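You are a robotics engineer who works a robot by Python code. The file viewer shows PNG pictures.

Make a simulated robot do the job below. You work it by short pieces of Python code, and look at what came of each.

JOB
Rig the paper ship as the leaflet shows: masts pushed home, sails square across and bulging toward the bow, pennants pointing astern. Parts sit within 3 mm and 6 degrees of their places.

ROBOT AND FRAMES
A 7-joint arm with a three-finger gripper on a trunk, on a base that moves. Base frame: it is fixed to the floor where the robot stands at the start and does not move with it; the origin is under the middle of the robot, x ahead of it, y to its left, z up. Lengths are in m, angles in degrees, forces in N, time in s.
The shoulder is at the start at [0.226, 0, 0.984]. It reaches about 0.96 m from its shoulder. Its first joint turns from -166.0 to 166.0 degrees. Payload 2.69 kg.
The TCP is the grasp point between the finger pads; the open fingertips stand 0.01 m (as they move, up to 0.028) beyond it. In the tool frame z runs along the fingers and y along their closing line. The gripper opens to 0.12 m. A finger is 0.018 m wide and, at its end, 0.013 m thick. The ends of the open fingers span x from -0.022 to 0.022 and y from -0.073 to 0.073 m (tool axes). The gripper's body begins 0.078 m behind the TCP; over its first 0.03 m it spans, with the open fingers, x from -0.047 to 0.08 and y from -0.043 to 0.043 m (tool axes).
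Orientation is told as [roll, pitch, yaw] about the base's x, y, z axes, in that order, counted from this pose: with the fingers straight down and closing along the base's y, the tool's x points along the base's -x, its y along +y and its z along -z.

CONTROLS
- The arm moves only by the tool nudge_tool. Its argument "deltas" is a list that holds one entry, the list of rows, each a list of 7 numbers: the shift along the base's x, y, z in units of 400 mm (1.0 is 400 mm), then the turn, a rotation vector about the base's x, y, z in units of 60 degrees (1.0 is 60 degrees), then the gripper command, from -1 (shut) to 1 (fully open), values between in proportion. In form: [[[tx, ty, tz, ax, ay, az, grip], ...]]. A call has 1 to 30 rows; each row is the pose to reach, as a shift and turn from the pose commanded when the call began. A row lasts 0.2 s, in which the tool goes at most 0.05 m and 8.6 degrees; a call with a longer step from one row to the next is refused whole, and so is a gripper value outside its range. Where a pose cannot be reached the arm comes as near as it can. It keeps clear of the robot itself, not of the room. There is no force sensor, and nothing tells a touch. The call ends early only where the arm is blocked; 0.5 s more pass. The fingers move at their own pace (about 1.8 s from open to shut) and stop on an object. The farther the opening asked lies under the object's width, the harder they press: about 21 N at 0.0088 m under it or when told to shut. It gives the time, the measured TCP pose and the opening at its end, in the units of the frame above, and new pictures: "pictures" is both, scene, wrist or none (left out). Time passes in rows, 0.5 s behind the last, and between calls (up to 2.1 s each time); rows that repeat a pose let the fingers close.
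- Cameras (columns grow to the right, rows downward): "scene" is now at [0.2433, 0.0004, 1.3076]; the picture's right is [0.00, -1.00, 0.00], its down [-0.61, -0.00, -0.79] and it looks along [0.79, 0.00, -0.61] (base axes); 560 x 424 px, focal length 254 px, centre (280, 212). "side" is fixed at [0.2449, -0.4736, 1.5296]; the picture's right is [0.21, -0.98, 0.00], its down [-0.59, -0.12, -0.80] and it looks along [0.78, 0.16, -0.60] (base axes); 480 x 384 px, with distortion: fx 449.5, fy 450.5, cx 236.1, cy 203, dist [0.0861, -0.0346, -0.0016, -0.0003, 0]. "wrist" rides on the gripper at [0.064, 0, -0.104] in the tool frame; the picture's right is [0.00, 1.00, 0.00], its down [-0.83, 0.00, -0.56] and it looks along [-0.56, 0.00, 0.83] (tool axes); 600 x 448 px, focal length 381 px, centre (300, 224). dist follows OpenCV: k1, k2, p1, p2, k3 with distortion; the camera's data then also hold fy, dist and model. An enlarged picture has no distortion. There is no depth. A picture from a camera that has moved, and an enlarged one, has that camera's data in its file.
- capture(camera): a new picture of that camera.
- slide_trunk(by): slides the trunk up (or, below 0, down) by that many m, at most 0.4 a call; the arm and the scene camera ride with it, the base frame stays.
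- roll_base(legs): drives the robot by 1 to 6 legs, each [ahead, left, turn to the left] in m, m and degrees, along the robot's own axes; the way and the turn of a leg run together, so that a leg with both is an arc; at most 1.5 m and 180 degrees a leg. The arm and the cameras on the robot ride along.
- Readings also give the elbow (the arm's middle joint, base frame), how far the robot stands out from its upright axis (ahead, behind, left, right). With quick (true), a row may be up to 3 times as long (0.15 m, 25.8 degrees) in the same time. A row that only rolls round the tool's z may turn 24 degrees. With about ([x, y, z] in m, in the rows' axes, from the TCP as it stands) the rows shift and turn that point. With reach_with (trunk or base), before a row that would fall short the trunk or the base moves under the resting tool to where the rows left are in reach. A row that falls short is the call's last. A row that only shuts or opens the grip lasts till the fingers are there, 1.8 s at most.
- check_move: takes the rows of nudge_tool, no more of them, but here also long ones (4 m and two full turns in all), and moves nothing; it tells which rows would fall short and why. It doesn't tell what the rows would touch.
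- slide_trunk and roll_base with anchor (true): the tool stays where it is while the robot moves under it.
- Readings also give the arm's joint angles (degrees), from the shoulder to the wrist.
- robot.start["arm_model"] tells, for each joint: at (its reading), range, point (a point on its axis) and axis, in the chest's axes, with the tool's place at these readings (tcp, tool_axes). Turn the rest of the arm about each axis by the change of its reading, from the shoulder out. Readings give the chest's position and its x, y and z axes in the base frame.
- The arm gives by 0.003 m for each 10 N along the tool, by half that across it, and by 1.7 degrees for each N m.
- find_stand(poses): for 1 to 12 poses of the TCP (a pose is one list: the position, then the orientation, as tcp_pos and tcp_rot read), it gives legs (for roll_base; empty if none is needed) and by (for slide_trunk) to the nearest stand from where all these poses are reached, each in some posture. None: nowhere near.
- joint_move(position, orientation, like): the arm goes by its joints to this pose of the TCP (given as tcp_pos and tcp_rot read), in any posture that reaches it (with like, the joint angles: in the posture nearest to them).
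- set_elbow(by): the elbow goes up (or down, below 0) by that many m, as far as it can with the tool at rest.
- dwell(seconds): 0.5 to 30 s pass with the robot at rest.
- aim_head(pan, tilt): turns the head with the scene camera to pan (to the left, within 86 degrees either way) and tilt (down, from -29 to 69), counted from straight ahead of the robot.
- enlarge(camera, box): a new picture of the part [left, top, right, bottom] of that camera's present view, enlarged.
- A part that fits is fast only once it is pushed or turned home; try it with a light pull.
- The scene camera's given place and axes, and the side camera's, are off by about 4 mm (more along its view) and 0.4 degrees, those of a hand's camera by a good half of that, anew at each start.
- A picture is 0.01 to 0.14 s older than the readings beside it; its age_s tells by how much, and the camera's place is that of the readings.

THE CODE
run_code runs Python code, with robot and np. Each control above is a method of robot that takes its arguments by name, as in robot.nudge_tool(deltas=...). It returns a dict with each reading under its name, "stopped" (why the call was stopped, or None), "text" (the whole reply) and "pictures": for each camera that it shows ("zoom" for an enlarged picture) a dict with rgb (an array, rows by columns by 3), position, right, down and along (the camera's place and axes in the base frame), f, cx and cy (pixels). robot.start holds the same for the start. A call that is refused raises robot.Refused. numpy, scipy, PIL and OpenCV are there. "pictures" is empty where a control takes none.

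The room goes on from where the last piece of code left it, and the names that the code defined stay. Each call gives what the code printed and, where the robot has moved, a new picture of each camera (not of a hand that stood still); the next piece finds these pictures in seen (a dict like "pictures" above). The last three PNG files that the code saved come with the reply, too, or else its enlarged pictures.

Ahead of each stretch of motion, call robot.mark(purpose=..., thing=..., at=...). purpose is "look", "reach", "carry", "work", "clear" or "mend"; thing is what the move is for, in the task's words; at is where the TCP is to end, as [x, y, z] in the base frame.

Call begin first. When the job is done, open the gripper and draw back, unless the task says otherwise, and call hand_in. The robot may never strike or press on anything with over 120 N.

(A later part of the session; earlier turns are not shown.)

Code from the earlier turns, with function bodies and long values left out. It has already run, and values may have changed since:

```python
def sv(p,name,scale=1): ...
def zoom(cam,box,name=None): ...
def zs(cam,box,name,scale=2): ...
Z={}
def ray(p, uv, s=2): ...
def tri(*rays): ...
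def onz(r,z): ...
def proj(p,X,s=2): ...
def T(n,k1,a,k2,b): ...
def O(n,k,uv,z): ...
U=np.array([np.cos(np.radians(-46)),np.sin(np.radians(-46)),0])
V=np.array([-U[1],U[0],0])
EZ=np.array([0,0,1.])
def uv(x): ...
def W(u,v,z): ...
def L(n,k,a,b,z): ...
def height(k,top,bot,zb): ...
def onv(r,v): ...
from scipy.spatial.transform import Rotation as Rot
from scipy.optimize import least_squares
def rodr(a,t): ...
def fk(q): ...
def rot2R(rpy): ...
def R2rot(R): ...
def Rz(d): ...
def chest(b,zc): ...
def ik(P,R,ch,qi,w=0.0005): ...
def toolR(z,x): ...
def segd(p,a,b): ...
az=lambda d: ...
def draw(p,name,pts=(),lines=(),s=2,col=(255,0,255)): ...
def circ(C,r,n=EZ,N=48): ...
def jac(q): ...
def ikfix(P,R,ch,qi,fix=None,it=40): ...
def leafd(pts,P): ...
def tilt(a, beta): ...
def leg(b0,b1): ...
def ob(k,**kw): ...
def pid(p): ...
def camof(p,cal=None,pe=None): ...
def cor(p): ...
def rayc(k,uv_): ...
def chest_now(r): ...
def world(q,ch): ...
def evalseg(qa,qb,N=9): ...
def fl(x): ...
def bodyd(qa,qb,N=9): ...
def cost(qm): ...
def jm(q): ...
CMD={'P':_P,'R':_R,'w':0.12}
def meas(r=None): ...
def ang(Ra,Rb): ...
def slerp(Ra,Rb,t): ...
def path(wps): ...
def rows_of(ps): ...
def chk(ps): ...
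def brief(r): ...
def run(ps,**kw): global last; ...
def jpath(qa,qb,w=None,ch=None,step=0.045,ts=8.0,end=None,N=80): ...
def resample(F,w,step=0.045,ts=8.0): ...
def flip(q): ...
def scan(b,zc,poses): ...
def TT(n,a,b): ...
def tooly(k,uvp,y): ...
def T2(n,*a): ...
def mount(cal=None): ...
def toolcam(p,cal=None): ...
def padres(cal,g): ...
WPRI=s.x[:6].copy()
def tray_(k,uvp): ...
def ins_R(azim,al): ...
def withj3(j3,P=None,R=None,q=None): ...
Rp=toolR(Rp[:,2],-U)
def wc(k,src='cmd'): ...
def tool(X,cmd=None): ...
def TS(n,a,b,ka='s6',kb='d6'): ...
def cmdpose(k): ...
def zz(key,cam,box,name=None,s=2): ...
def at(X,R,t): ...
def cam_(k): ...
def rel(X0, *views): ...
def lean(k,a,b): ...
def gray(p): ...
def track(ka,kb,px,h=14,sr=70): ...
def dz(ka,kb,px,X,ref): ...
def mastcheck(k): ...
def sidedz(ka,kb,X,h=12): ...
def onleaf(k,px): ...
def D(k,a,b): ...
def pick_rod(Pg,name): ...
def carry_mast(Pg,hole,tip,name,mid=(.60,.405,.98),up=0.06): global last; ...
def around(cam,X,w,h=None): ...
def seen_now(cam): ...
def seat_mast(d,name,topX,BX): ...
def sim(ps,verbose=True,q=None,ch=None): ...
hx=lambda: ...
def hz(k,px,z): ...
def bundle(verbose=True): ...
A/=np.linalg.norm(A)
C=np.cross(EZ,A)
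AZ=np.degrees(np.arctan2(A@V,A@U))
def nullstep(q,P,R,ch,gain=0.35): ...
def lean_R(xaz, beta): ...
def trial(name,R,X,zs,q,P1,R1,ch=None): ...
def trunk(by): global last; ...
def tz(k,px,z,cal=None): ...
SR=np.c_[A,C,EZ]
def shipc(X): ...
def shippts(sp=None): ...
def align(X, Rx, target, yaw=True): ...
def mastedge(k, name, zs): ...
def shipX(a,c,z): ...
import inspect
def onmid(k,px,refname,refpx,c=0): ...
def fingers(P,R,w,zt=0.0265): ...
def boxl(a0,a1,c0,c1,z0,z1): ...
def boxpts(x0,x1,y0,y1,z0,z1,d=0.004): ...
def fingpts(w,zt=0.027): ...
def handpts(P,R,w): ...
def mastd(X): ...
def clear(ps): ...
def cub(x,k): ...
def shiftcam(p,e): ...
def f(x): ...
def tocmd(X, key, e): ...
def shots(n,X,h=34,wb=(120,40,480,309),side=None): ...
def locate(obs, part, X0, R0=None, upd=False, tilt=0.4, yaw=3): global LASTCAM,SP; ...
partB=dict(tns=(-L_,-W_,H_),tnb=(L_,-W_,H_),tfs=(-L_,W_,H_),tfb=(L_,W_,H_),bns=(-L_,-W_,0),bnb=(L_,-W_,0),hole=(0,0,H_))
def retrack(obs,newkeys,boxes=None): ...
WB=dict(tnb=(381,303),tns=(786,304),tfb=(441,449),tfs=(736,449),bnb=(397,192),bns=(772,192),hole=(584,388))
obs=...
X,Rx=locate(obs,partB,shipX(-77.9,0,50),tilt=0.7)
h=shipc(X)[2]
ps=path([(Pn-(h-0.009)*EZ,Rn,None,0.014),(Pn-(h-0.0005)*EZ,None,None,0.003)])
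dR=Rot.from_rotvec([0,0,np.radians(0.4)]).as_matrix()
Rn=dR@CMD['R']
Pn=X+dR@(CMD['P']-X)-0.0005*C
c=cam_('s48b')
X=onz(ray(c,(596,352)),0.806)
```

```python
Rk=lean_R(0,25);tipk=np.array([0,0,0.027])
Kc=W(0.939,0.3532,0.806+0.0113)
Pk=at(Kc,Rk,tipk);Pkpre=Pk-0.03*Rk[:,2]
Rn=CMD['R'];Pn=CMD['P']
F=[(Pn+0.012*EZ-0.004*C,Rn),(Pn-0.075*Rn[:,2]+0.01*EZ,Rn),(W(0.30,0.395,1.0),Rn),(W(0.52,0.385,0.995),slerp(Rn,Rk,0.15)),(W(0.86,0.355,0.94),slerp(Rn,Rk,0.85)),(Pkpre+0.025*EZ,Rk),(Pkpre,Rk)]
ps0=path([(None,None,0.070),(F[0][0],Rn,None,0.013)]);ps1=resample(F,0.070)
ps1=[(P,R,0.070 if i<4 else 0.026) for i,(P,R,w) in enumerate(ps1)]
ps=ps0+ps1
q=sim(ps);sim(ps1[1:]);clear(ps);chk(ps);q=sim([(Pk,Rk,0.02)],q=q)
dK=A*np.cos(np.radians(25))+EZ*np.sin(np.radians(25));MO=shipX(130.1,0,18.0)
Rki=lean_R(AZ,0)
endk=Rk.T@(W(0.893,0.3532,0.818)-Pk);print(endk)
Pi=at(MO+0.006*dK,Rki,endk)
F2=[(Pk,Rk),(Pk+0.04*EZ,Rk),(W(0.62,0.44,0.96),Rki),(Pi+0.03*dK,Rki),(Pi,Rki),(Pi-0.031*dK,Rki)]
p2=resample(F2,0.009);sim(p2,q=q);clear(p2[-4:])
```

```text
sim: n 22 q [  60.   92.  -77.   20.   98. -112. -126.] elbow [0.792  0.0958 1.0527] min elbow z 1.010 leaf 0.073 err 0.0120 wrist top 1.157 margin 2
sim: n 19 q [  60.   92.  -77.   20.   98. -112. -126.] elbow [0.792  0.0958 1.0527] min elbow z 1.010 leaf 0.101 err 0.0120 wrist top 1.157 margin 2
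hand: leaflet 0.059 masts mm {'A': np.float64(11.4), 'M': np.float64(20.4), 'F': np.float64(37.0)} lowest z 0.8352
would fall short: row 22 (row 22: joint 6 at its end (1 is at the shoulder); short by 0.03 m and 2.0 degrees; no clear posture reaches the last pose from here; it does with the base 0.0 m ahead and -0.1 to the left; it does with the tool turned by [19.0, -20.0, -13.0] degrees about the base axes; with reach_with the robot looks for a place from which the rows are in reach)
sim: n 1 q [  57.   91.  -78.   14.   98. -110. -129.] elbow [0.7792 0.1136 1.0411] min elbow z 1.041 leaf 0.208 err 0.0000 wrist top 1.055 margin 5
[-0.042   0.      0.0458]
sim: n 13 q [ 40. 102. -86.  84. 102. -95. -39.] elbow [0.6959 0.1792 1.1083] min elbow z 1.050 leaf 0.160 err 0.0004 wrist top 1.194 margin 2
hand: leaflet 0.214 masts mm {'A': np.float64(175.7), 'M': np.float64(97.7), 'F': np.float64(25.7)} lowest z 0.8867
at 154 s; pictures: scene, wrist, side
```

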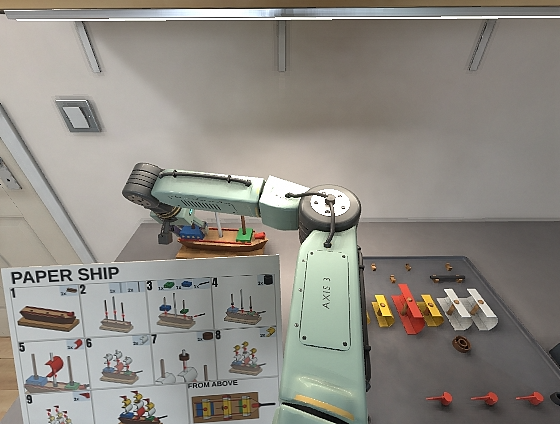

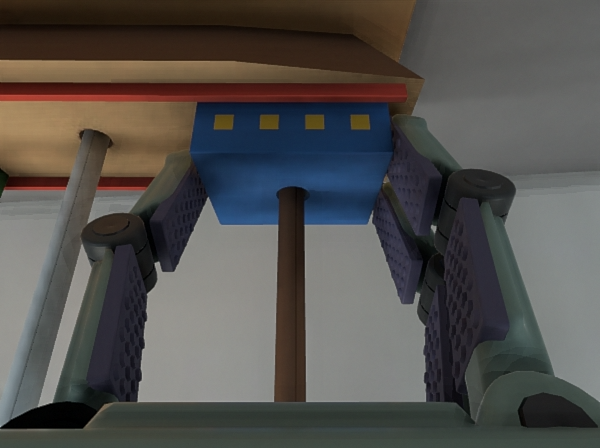

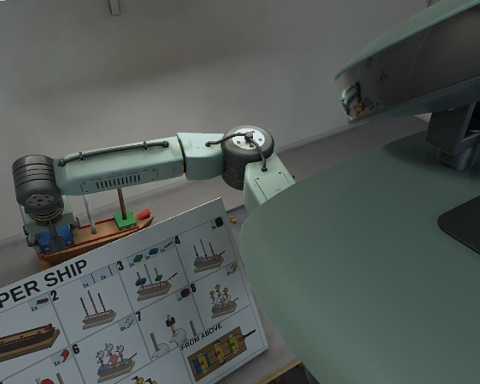

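```python
def rotv(axis,deg): return Rot.from_rotvec(np.array(axis)*np.radians(deg)).as_matrix()
for cam_up in (True,False):
  for p_,r_ in [(25,10),(25,14),(22,12),(18,12)]:
    Rk=rotv(U,r_)@(tilt(U,p_) if cam_up else lean_R(0,p_));n_k=rotv(U,r_)@(-EZ)
    Kc=W(0.939,0.3532,0.818)+0.002*n_k
    Pk=at(Kc,Rk,tipk);Pkpre=Pk+0.028*EZ
    # turn the short way round, through the given camera azimuth
    F=[(Pn+0.012*EZ-0.004*C,Rn),(Pn-0.075*Rn[:,2]+0.01*EZ,Rn),(W(0.30,0.395,1.0),Rn),(W(0.52,0.385,0.995),slerp(Rn,Rk,0.15)),(W(0.86,0.345,0.93),slerp(Rn,Rk,0.85)),(Pkpre+0.015*EZ,Rk),(Pkpre,Rk),(Pk,Rk)]
    print(cam_up,p_,r_,'wrist',uv(Pk-0.233*Rk[:,2]),'lowest',handpts(Pk,Rk,0.018)[:,2].min().round(4));q=sim(resample(F,0.02))
```

```text
True 25 10 wrist [1.0489 0.3126 1.0481] lowest 0.8084
sim: n 20 q [  73.   86.  -75.   42.  103. -101.   60.] elbow [0.8309 0.0266 1.015 ] min elbow z 1.015 leaf 0.086 err 0.0000 wrist top 1.156 margin 10
True 25 14 wrist [1.0489 0.2967 1.0447] lowest 0.8069
sim: n 20 q [ 76.  84. -72.  47. 102. -99.  61.] elbow [0.8376 0.0068 1.0017] min elbow z 1.002 leaf 0.086 err 0.0000 wrist top 1.155 margin 13
True 22 12 wrist [1.0364 0.3035 1.0518] lowest 0.8081
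sim: n 20 q [ 76.  84. -73.  50. 100. -99.  63.] elbow [0.8386 0.0048 1.0051] min elbow z 1.005 leaf 0.086 err 0.0000 wrist top 1.155 margin 13
True 18 12 wrist [1.0193 0.3022 1.0579] lowest 0.8086
sim: n 20 q [ 78.  84. -73.  56.  96. -97.  67.] elbow [ 0.8425 -0.0079  1.0018] min elbow z 1.002 leaf 0.086 err 0.0000 wrist top 1.155 margin 15
False 25 10 wrist [1.0489 0.3126 1.0481] lowest 0.803
sim: n 20 q [  72.   85.  -72.   42.  100. -103. -120.] elbow [0.83   0.028  1.0093] min elbow z 0.996 leaf 0.086 err 0.0000 wrist top 1.156 margin 9
False 25 14 wrist [1.0489 0.2967 1.0447] lowest 0.8016
sim: n 20 q [  76.   83.  -69.   47.   99. -100. -119.] elbow [0.8367 0.0082 0.997 ] min elbow z 0.992 leaf 0.086 err 0.0000 wrist top 1.156 margin 12
False 22 12 wrist [1.0364 0.3035 1.0518] lowest 0.8033
sim: n 20 q [  76.   83.  -71.   50.   98. -100. -116.] elbow [0.8377 0.0061 1.0003] min elbow z 1.000 leaf 0.086 err 0.0000 wrist top 1.156 margin 12
False 18 12 wrist [1.0193 0.3022 1.0579] lowest 0.8047
sim: n 20 q [  78.   83.  -71.   56.   95.  -98. -113.] elbow [ 0.8418 -0.0068  0.9981] min elbow z 0.998 leaf 0.086 err 0.0000 wrist top 1.156 margin 14
at 154 s; pictures: none, as the robot has not moved
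```

```python
Rk=rotv(U,10)@tilt(U,25);n_k=rotv(U,10)@(-EZ)
Kc=W(0.939,0.3532,0.818)+0.002*n_k
Pk=at(Kc,Rk,tipk);Pkpre=Pk-0.026*n_k
F=[(Pn+0.012*EZ-0.004*C,Rn),(Pn-0.075*Rn[:,2]+0.01*EZ,Rn),(W(0.30,0.398,1.0),Rn),(W(0.52,0.388,0.995),slerp(Rn,Rk,0.12)),(W(0.86,0.345,0.93),slerp(Rn,Rk,0.85)),(Pkpre+0.018*EZ-0.01*U,Rk),(Pkpre,Rk)]
ps0=path([(None,None,0.070),(F[0][0],Rn,None,0.013)]);ps1=resample(F,0.070)
ps1=[(P,R,0.070 if i<4 else 0.019) for i,(P,R,w) in enumerate(ps1)]
ps=ps0+ps1
q=sim(ps);clear(ps);chk(ps)
robot.mark(purpose='clear',thing='blue cabin',at=fl(F[1][0]))
run(ps[:4])
robot.mark(purpose='reach',thing='bowsprit',at=fl(Pk))
run(ps[4:])
shots(55,W(0.945,0.35,0.83),h=30,wb=(100,0,500,299),side=(0,140,165,272))
```

```text
sim: n 22 q [  73.   88.  -74.   43.  104. -103.   61.] elbow [0.8329 0.0226 1.0269] min elbow z 1.027 leaf 0.073 err 0.0000 wrist top 1.155 margin 12
hand: leaflet 0.066 masts mm {'A': np.float64(11.4), 'M': np.float64(20.4), 'F': np.float64(31.4)} lowest z 0.8339
every row is in reach
t 155.7 tcp [0.2489 0.4211 0.9805] dev mm(u,v,z) [ 0.3 -1.7 -0.1] rot dev 0.40 w 0.0696 q [21.2, 107.3, -81.7, 100.6, 78.3, -92.4, 85.3] elbow [0.5875 0.2134 1.1436] chest z 1.0309 stopped None
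t 159.9 tcp [0.9497 0.344  0.8652] dev mm(u,v,z) [-0.7 -0.8 -0.5] rot dev 0.16 w 0.0189 q [72.8, 85.7, -69.5, 42.5, 99.1, -104.7, 61.4] elbow [0.8325 0.024  1.0194] chest z 1.035 stopped None
at 160 s; pictures: scene, wrist, side, s55.png, w55.png, d55.png
```

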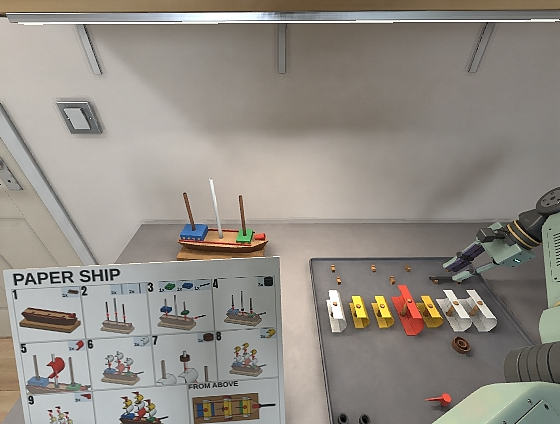

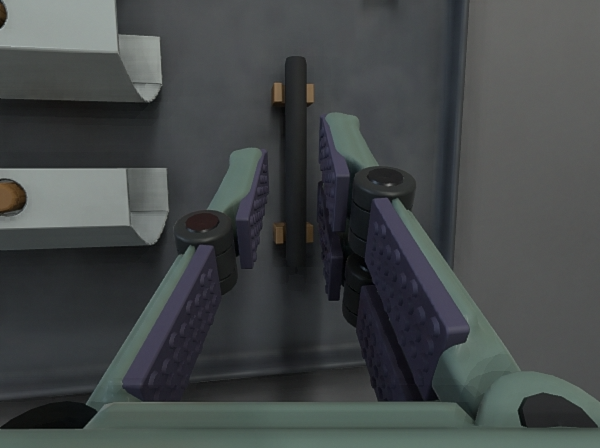

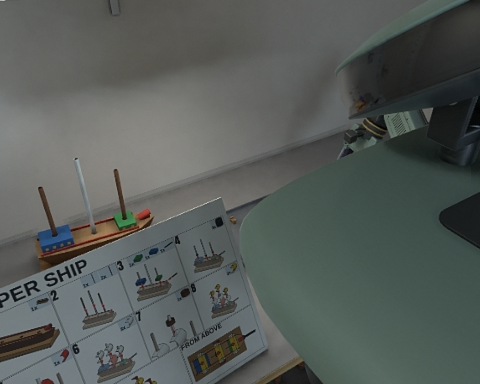

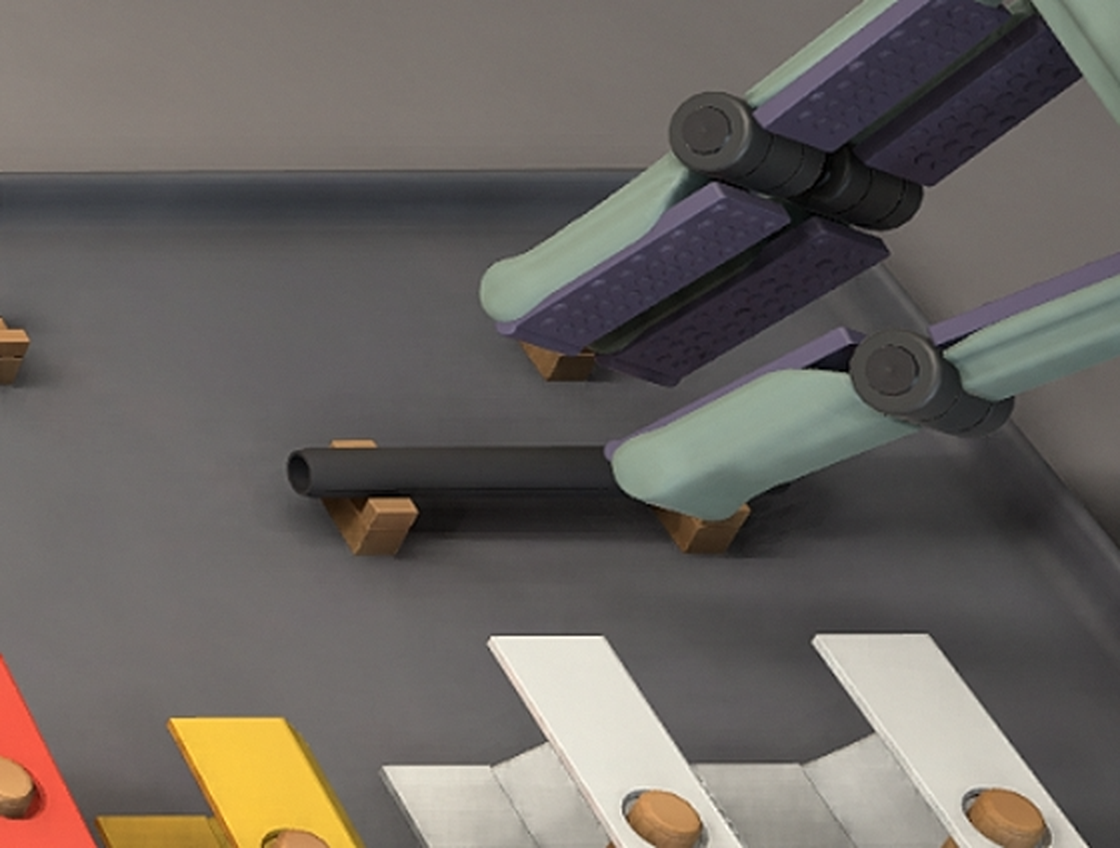

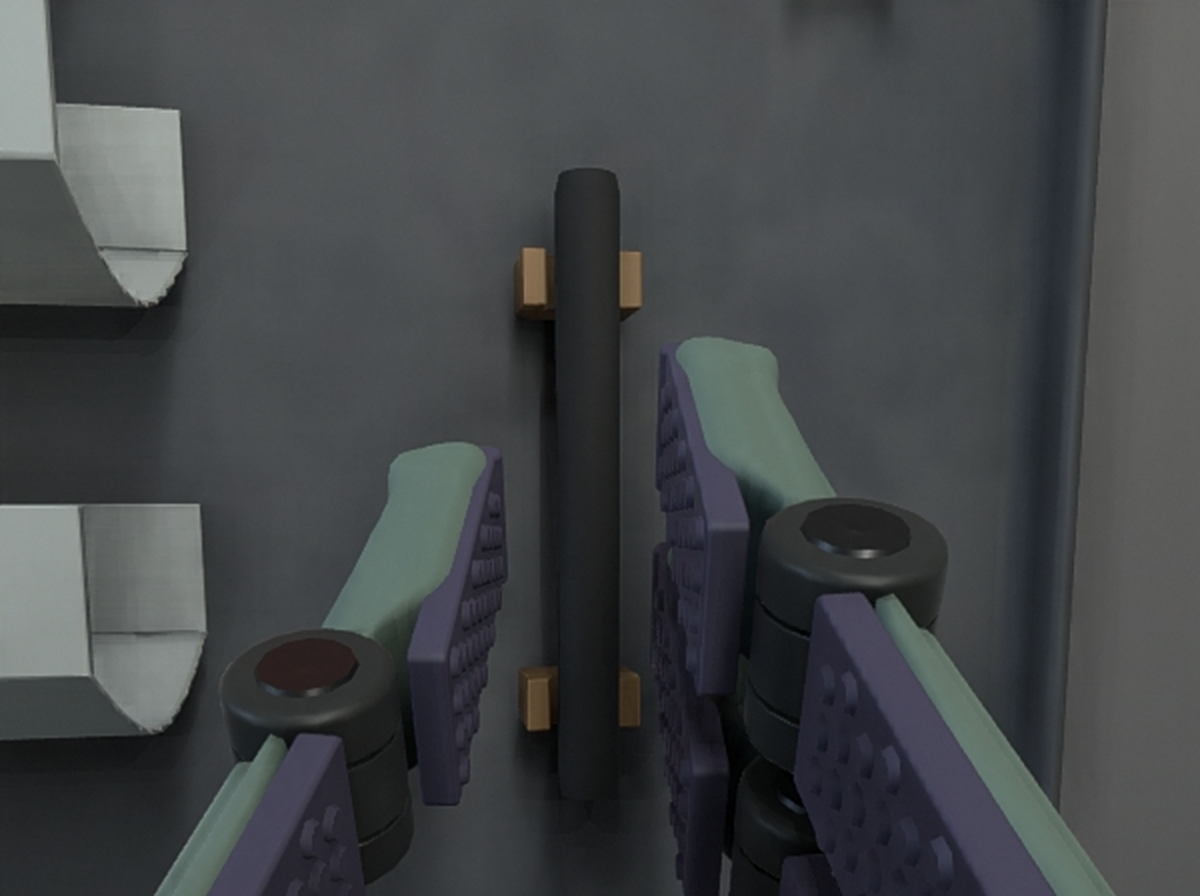

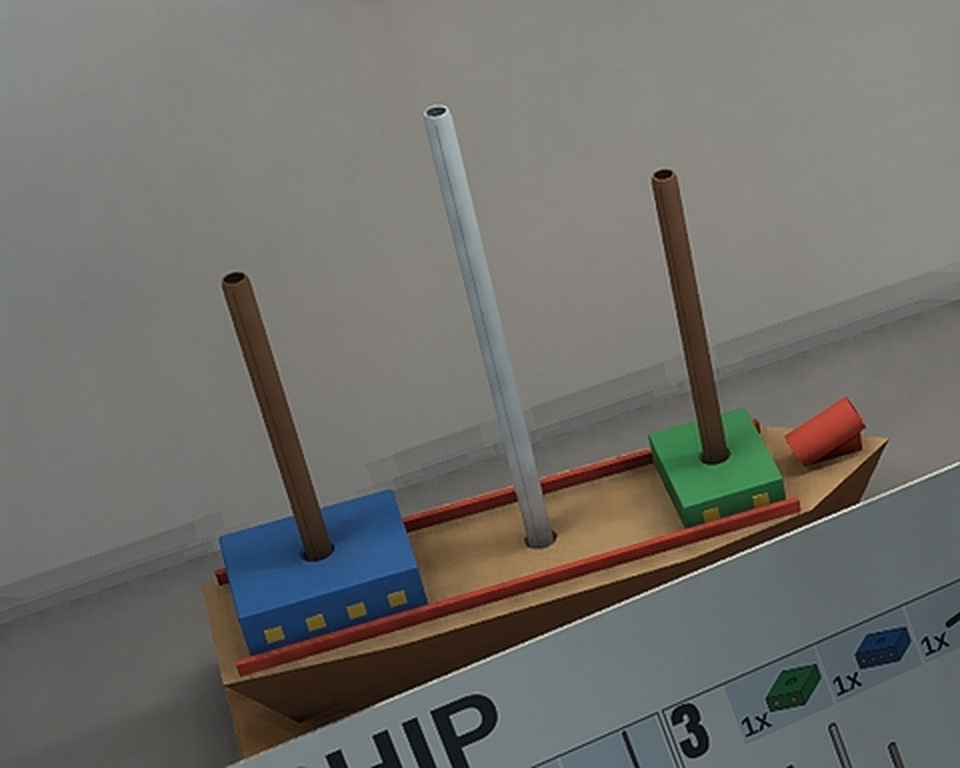

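```python
def handfit(ks,kw,pts,pads=(),cal=WPRI,verbose=True):
    # pts: {name:(scene px, wrist px, z prior or None, sigma)}; pads: [(tool point, scene px)]; returns the points as the commanded frame sees them
    cs=cam_(ks);P,R=Z[kw]['cmd'];tc_=toolcam(Z[kw],cal);names=list(pts)
    def wcam(x):
        R2_=Rot.from_rotvec(x[3:6]).as_matrix()@R;q=dict(tc_);q.update(position=P+x[:3]+R2_@tc_['position'],right=R2_@tc_['right'],down=R2_@tc_['down'],along=R2_@tc_['along']);return q,R2_
    X0=[tri([ray(cs,pts[n][0]),ray(wcam(np.zeros(6))[0],pts[n][1])]) for n in names];X0=np.array([x[0] if isinstance(x,tuple) else x for x in X0])
    def f(x):
        cw,R2_=wcam(x);X=x[6:].reshape(-1,3);r=[x[:3]/0.003,np.degrees(x[3:6])/0.4]
        for n,Xi in zip(names,X):
            a,b,z,sg=pts[n];r+=[(proj(cs,Xi)-a)/2,(proj(cw,Xi)-b)/3]
            if z is not None:r.append([(Xi[2]-z)/sg])
        for t,a in pads:r.append((proj(cs,P+x[:3]+R2_@np.array(t)/1000)-a)/3)
        return np.concatenate(r)
    s=least_squares(f,np.r_[np.zeros(6),X0.ravel()],x_scale=0.001,loss='soft_l1');x=s.x;R2_=wcam(x)[1]
    out={n:P+R@R2_.T@(Xi-P-x[:3]) for n,Xi in zip(names,x[6:].reshape(-1,3))}
    if verbose:
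        print('hand true-cmd uvz mm',np.round(np.array([x[:3]@U,x[:3]@V,x[2]])*1000,1),'rot',np.round(np.degrees([x[3:6]@U,x[3:6]@V,x[5]]),2),'max res',np.round(np.abs(s.fun[6:]).max(),1))
        for n,Xi in zip(names,x[6:].reshape(-1,3)):print(' ',n,'true',uv(Xi),'cmd',uv(out[n]))
    return out
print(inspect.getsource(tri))
o=handfit('s55','w55',dict(L=((299,472),(587,172),0.818,0.001),c1=((372,513),(523,249),None,0),c2=((418,513),(523,305),None,0),c3=((751,513),(524,730),None,0),
 f6a=((382,767),(180,111),0.807,0.0007),f6b=((494,766),(186,250),0.807,0.0007),f7b=((805,764),(205,632),0.807,0.0007),t7a=((812,634),(80,505),None,0),t7b=((930,633),(91,676),None,0),t6b=((604,636),(54,152),None,0)),
 pads=[((22,9.5,27),(510,335)),((-22,9.5,27),(672,387))])
draw(cam_('s55'),'a.png',lines=fingers(CMD['P'],CMD['R'],0.019,0.027))
```

```text
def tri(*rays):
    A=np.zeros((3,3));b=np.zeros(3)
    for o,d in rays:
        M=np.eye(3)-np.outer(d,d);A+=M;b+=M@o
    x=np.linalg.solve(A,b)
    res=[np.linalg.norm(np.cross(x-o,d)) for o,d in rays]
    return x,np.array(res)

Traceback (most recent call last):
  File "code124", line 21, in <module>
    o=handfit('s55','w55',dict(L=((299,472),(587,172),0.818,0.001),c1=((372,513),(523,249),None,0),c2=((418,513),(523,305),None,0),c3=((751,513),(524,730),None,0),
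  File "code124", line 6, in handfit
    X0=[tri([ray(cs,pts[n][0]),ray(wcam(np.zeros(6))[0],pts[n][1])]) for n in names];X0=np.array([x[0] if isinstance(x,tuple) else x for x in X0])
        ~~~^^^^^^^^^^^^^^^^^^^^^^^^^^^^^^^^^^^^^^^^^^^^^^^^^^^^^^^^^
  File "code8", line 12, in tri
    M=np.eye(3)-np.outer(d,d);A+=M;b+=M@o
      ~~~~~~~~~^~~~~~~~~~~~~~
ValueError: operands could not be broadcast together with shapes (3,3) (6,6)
at 160 s; pictures: none, as the robot has not moved
```

```python
def handfit(ks,kw,pts,pads=(),cal=WPRI,verbose=True):
    cs=cam_(ks);P,R=Z[kw]['cmd'];tc_=toolcam(Z[kw],cal);names=list(pts)
    def wcam(x):
        R2_=Rot.from_rotvec(x[3:6]).as_matrix()@R;q=dict(tc_);q.update(position=P+x[:3]+R2_@tc_['position'],right=R2_@tc_['right'],down=R2_@tc_['down'],along=R2_@tc_['along']);return q,R2_
    X0=np.array([tri(ray(cs,pts[n][0]),ray(wcam(np.zeros(6))[0],pts[n][1]))[0] for n in names])
    def f(x):
        cw,R2_=wcam(x);X=x[6:].reshape(-1,3);r=[x[:3]/0.003,np.degrees(x[3:6])/0.4]
        for n,Xi in zip(names,X):
            a,b,z,sg=pts[n];r+=[(proj(cs,Xi)-a)/2,(proj(cw,Xi)-b)/3]
            if z is not None:r.append([(Xi[2]-z)/sg])
        for t,a in pads:r.append((proj(cs,P+x[:3]+R2_@np.array(t)/1000)-a)/3)
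        return np.concatenate(r)
    s=least_squares(f,np.r_[np.zeros(6),X0.ravel()],x_scale=0.001,loss='soft_l1');x=s.x;R2_=wcam(x)[1]
    out={n:P+R@R2_.T@(Xi-P-x[:3]) for n,Xi in zip(names,x[6:].reshape(-1,3))}
    if verbose:
        print('hand true-cmd uvz mm',np.round(np.array([x[:3]@U,x[:3]@V,x[2]])*1000,1),'rot',np.round(np.degrees([x[3:6]@U,x[3:6]@V,x[5]]),2),'max res',np.round(np.abs(s.fun[6:]).max(),1))
        for n,Xi in zip(names,x[6:].reshape(-1,3)):print(' ',n,'true',uv(Xi),'cmd',uv(out[n]))
    return out
o=handfit('s55','w55',dict(L=((299,472),(587,172),0.818,0.001),c1=((372,513),(523,249),None,0),c2=((418,513),(523,305),None,0),c3=((751,513),(524,730),None,0),
 f6a=((382,767),(180,111),0.807,0.0007),f6b=((494,766),(186,250),0.807,0.0007),f7b=((805,764),(205,632),0.807,0.0007),t7a=((812,634),(80,505),None,0),t7b=((930,633),(91,676),None,0),t6b=((604,636),(54,152),None,0)),
 pads=[((22,9.5,27),(510,335)),((-22,9.5,27),(672,387))])
draw(cam_('s55'),'a.png',lines=fingers(CMD['P'],CMD['R'],0.019,0.027))
cw=dict(cam_('w55'));tc_=toolcam(Z['w55'],WPRI)
draw(tc_,'b.png',lines=fingers(np.zeros(3),np.eye(3),0.019,0.027))
```

```text
hand true-cmd uvz mm [ 1.6 -0.5  0. ] rot [0.06 0.05 0.19] max res 1.4
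  L true [0.8929 0.353  0.818 ] cmd [0.8913 0.3537 0.8178]
  c1 true [0.9031 0.3444 0.8163] cmd [0.9015 0.3451 0.8162]
  c2 true [0.9111 0.344  0.817 ] cmd [0.9096 0.3446 0.8169]
  c3 true [0.9732 0.3438 0.8171] cmd [0.9717 0.3442 0.8171]
  f6a true [0.8844 0.2964 0.8066] cmd [0.8827 0.2971 0.8066]
  f6b true [0.9037 0.2962 0.8072] cmd [0.902  0.2968 0.8071]
  f7b true [0.9591 0.2964 0.8072] cmd [0.9574 0.2968 0.8072]
  t7a true [0.9393 0.2911 0.8506] cmd [0.9375 0.2916 0.8506]
  t7b true [0.9587 0.291  0.851 ] cmd [0.9569 0.2914 0.851 ]
  t6b true [0.9029 0.2905 0.8512] cmd [0.9012 0.2911 0.8511]
at 160 s; pictures: a.png, b.png
```

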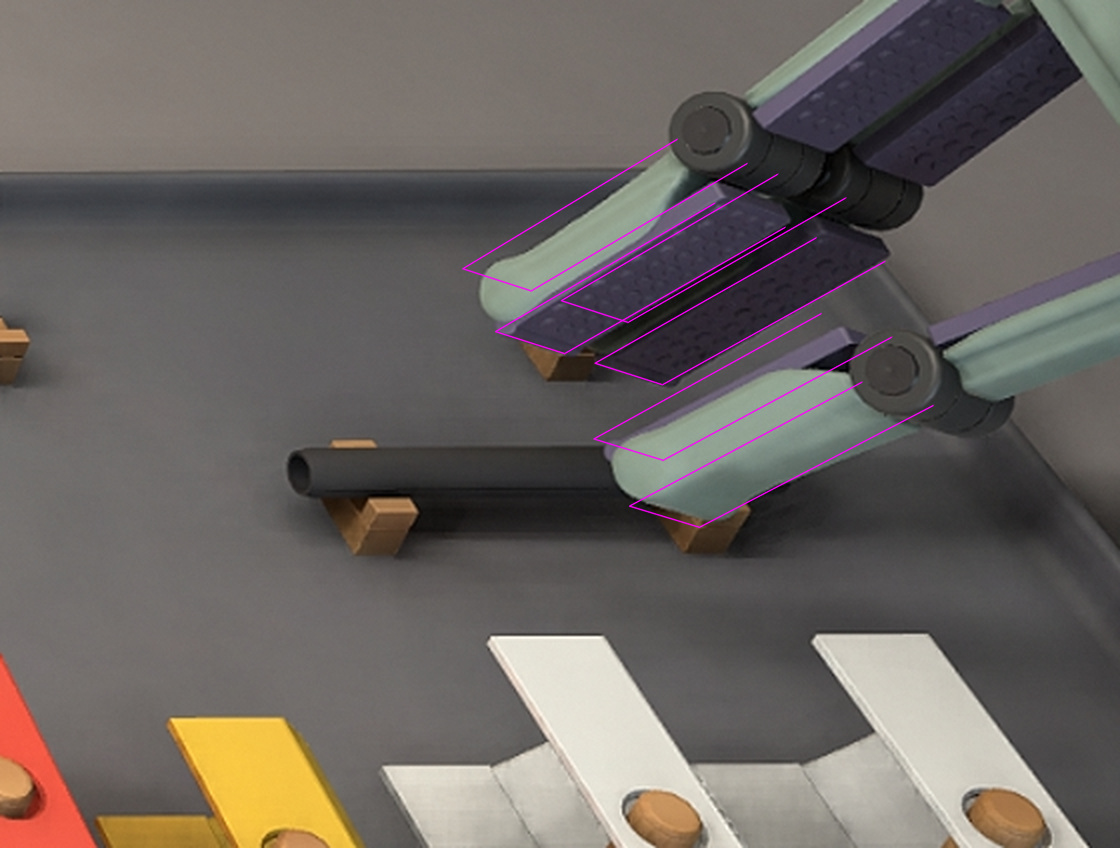

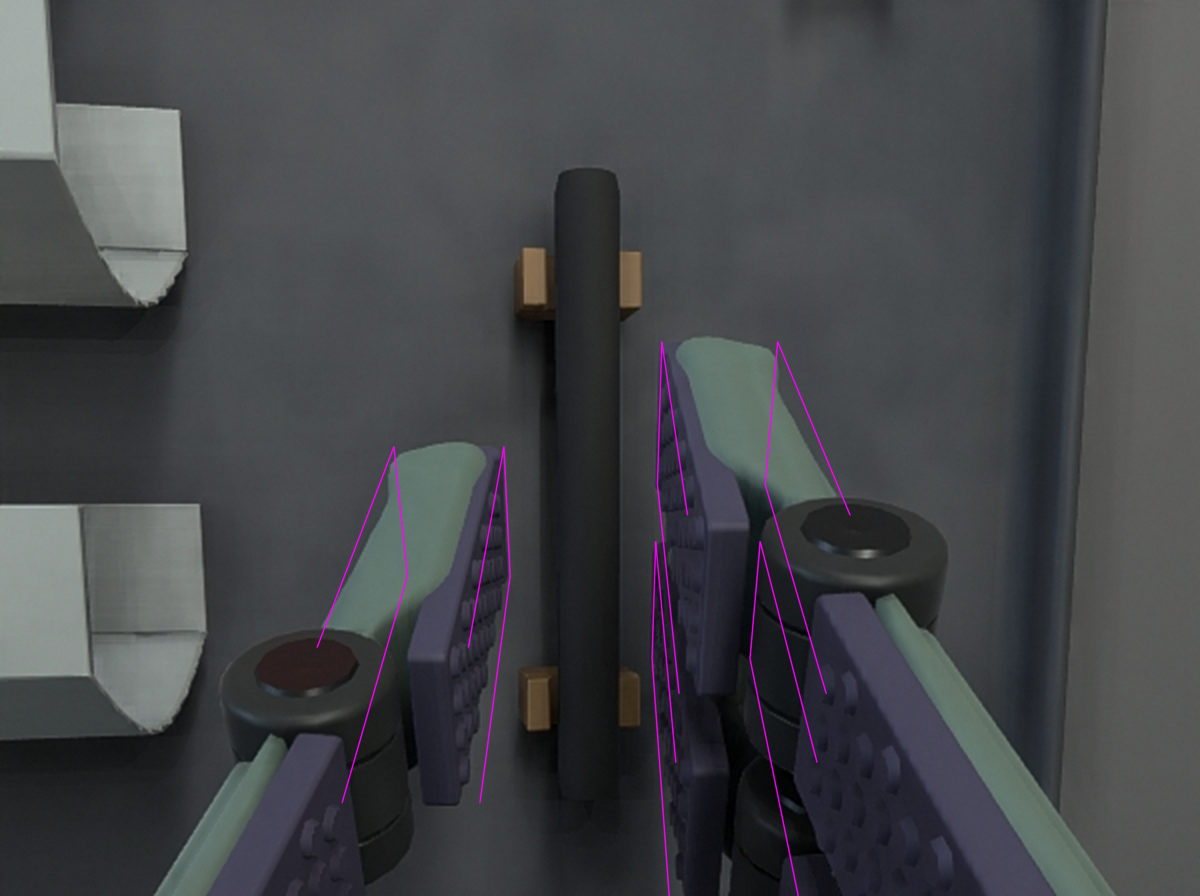

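```python
Kc=W(0.9375,0.3536,0.8178)+0.0026*n_k
Pk=at(Kc,Rk,tipk)
robot.mark(purpose='reach',thing='bowsprit',at=fl(Pk))
run(path([(Pk-0.008*n_k,None,None,0.018),(Pk,None,None,0.005),(None,None,None),(None,None,0.0)]))
shots(56,W(0.945,0.35,0.83),h=30,wb=(100,0,500,299))
```

```text
t 161.7 tcp [0.9474 0.3485 0.8398] dev mm(u,v,z) [-1.5 -1.3  0.5] rot dev 0.11 w 0.0091 q [72.3, 83.6, -69.8, 42.5, 97.6, -103.0, 60.6] elbow [0.8275 0.0267 1.006 ] chest z 1.0349 stopped None
at 162 s; pictures: scene, wrist, side, s56.png, w56.png
```

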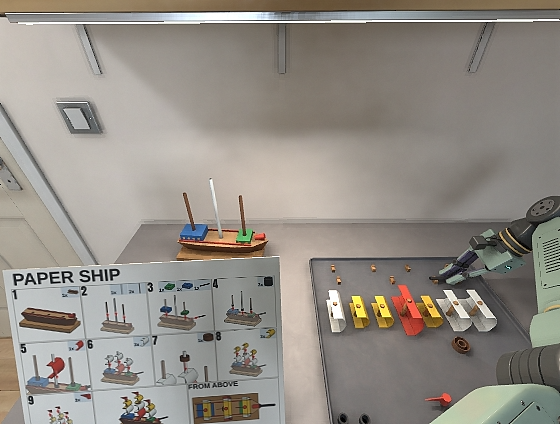

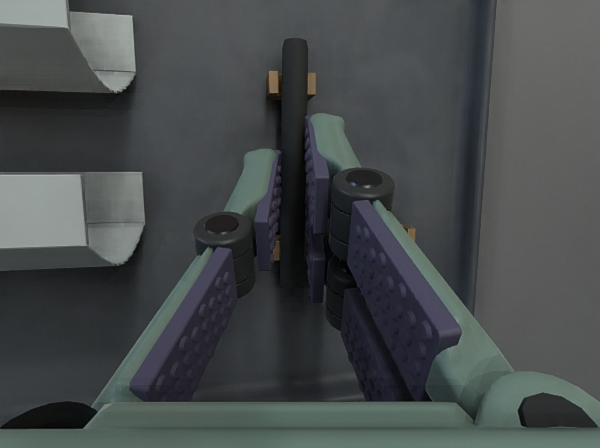

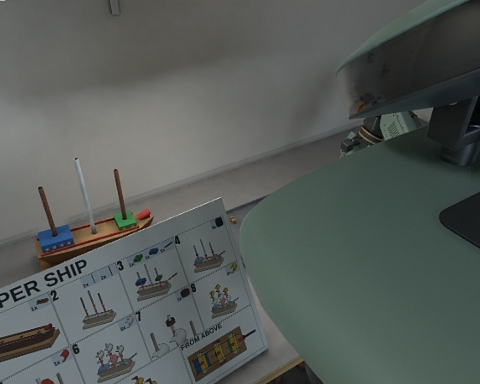

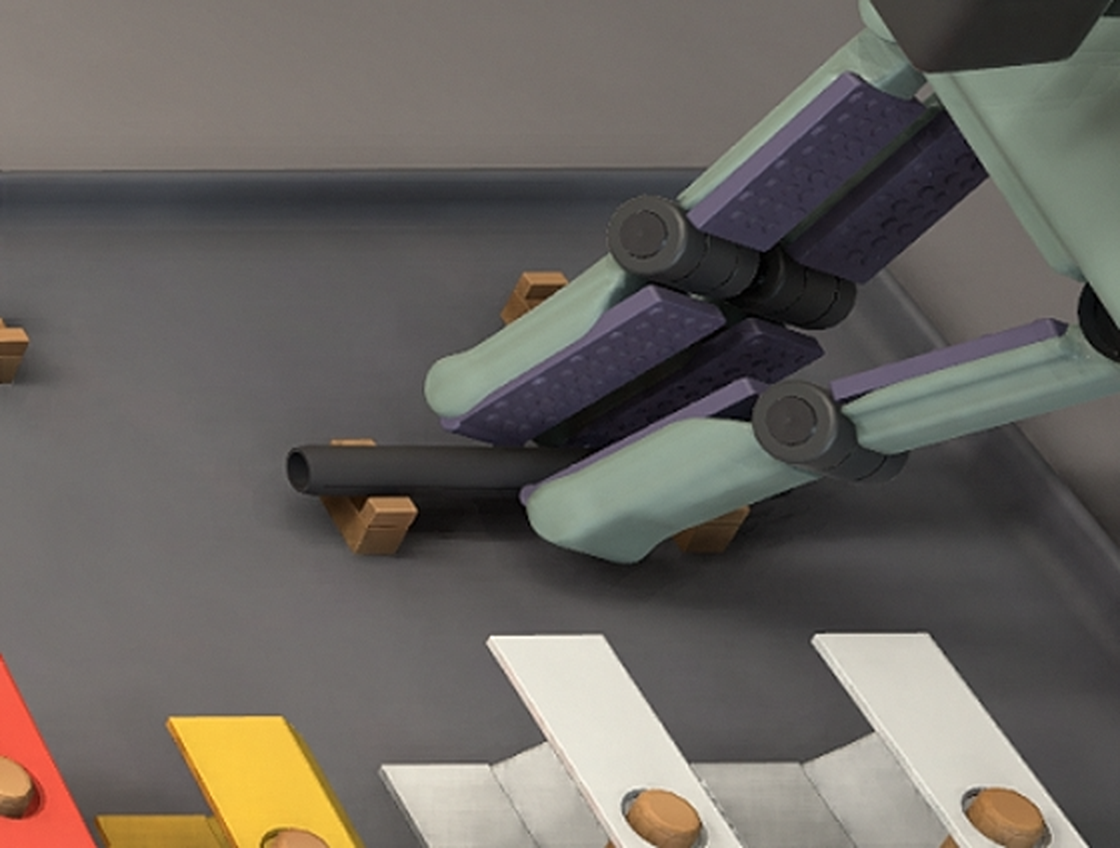

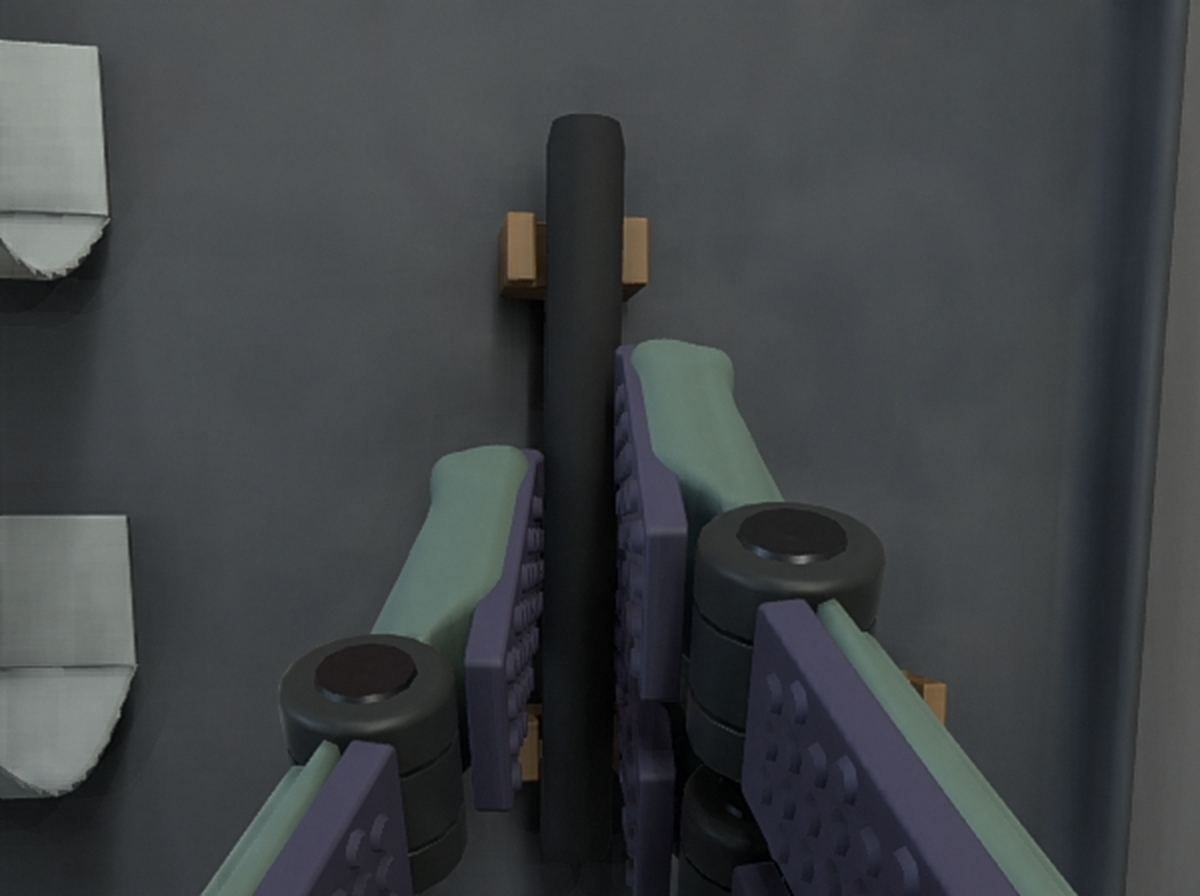

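```python
def wray(k,px):
    P,R=Z[k]['cmd'];o,d=ray(toolcam(Z[k],WPRI),px);return P+R@o,R@d
E=onz(wray('w56',(586,119)),0.8178);E2=onz(wray('w56',(575,850)),0.8178);print(uv(E),uv(E2))
endk=tool(E);dirk=CMD['R'].T@((E2-E)/np.linalg.norm(E2-E));print(endk,dirk)
d0=Rk@dirk
def rot_to(a,b):
    v=np.cross(a,b);return Rot.from_rotvec(v/np.linalg.norm(v)*np.arctan2(np.linalg.norm(v),a@b)).as_matrix()
Rki=rotv(-C,25)@rotv(EZ,AZ)@Rk;Rki=rotv(dK,12)@rot_to(Rki@dirk,dK)@Rki
print(SR.T@Rki[:,2],SR.T@Rki[:,0])
hoff2=SR@np.array([0,-0.001,-0.0027])
Pi=at(MO+0.008*dK-hoff2,Rki,endk)
F2=[(Pk-0.012*n_k,Rk),(Pk+0.05*EZ-0.02*U,Rk),(W(0.66,0.40,0.955),slerp(Rk,Rki,0.8)),(Pi+0.05*dK,Rki),(Pi+0.02*dK,Rki)]
ps=path([(F2[0][0],Rk,None,0.012)])+resample(F2,0.0)+[(Pi+0.006*dK,Rki,0.0),(Pi,Rki,0.0)]
q=sim(ps);clear([(P,R,0.009) for P,R,w in ps]);clear([(Pi-0.036*dK,Rki,0.009)]);sim([(Pi-0.036*dK,Rki,0.009)],q=q);chk(ps)
print([round(float((P+R@endk)[2]),3) for P,R,w in ps])
```

```text
[0.891  0.3542 0.8178] [0.981  0.3526 0.8178]
[0.0432 0.0006 0.0444] [-0.9048 -0.0176 -0.4254]
[-0.0297  0.3321 -0.9428] [-0.9842 -0.1742 -0.0303]
sim: n 14 q [ 53.  96. -78. 105.  84. -88. 138.] elbow [0.761  0.1297 1.081 ] min elbow z 1.013 leaf 0.147 err 0.0000 wrist top 1.177 margin 10
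hand: leaflet 0.148 masts mm {'A': np.float64(178.6), 'M': np.float64(103.5), 'F': np.float64(47.4)} lowest z 0.8187
hand: leaflet 0.146 masts mm {'A': np.float64(146.4), 'M': np.float64(74.3), 'F': np.float64(35.1)} lowest z 0.8806
sim: n 1 q [ 49.  96. -80. 105.  82. -88. 141.] elbow [0.7438 0.1479 1.0769] min elbow z 1.077 leaf 0.131 err 0.0000 wrist top 1.134 margin 27
every row is in reach
[0.83, 0.868, 0.875, 0.882, 0.889, 0.897, 0.904, 0.912, 0.914, 0.91, 0.907, 0.893, 0.887, 0.885]
at 162 s; pictures: scene, wrist, side
```

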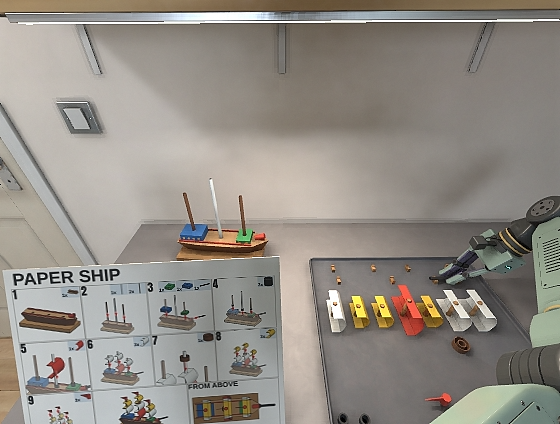

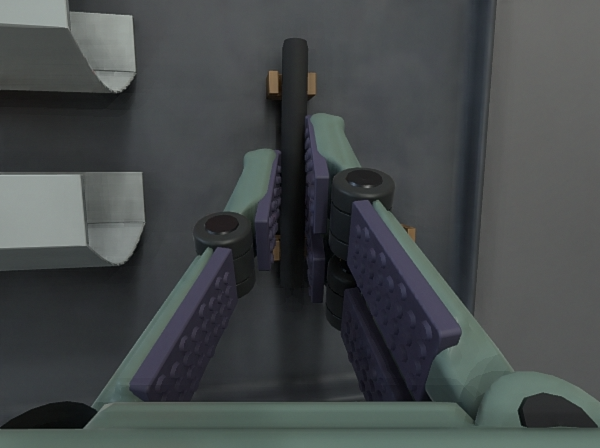

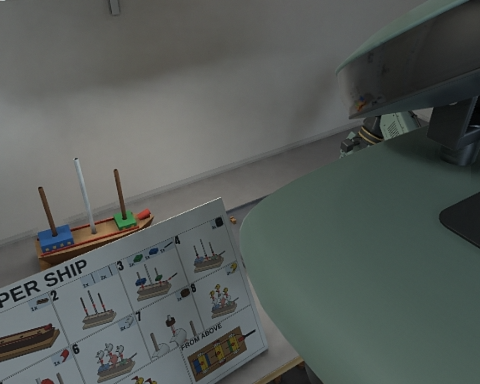

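```python
robot.mark(purpose='carry',thing='bowsprit',at=fl(Pi-0.033*dK))
run(ps)
def shots2(n,X,hs=24,hd=36,wb=(100,0,500,299)):
    r=robot.capture(camera='scene');c=proj(r['pictures']['scene'],X,1);w_=hs*560/424
    zz('s%s'%n,'scene',[int(c[0]-w_),int(c[1]-hs),int(c[0]+w_),int(c[1]+hs)],'s%s.png'%n)
    if wb:zz('w%s'%n,'wrist',list(wb),'w%s.png'%n)
    if hd:
        c=proj(dict(position=cam_('d55')['position'],right=SD['right'],down=SD['down'],along=SD['along'],f=450,cx=236.1,cy=203),X,1);w_=hd*1.25
        x0=max(0,int(c[0]-w_));zz('d%s'%n,'side',[x0,int(c[1]-hd),x0+int(2*w_),int(c[1]+hd)],'d%s.png'%n)
SD=robot.start['pictures']['side']
shots2(57,shipX(145,0,25),wb=(180,0,420,179))
```

```text
t 165.0 tcp [0.4984 0.4455 0.9266] dev mm(u,v,z) [ 0.1 -1.1 -0.9] rot dev 0.22 w 0.0091 q [52.9, 96.1, -77.8, 104.8, 83.5, -88.4, 137.6] elbow [0.7617 0.1272 1.0803] chest z 1.0332 stopped None
at 165 s; pictures: scene, wrist, side, s57.png, w57.png, d57.png
```

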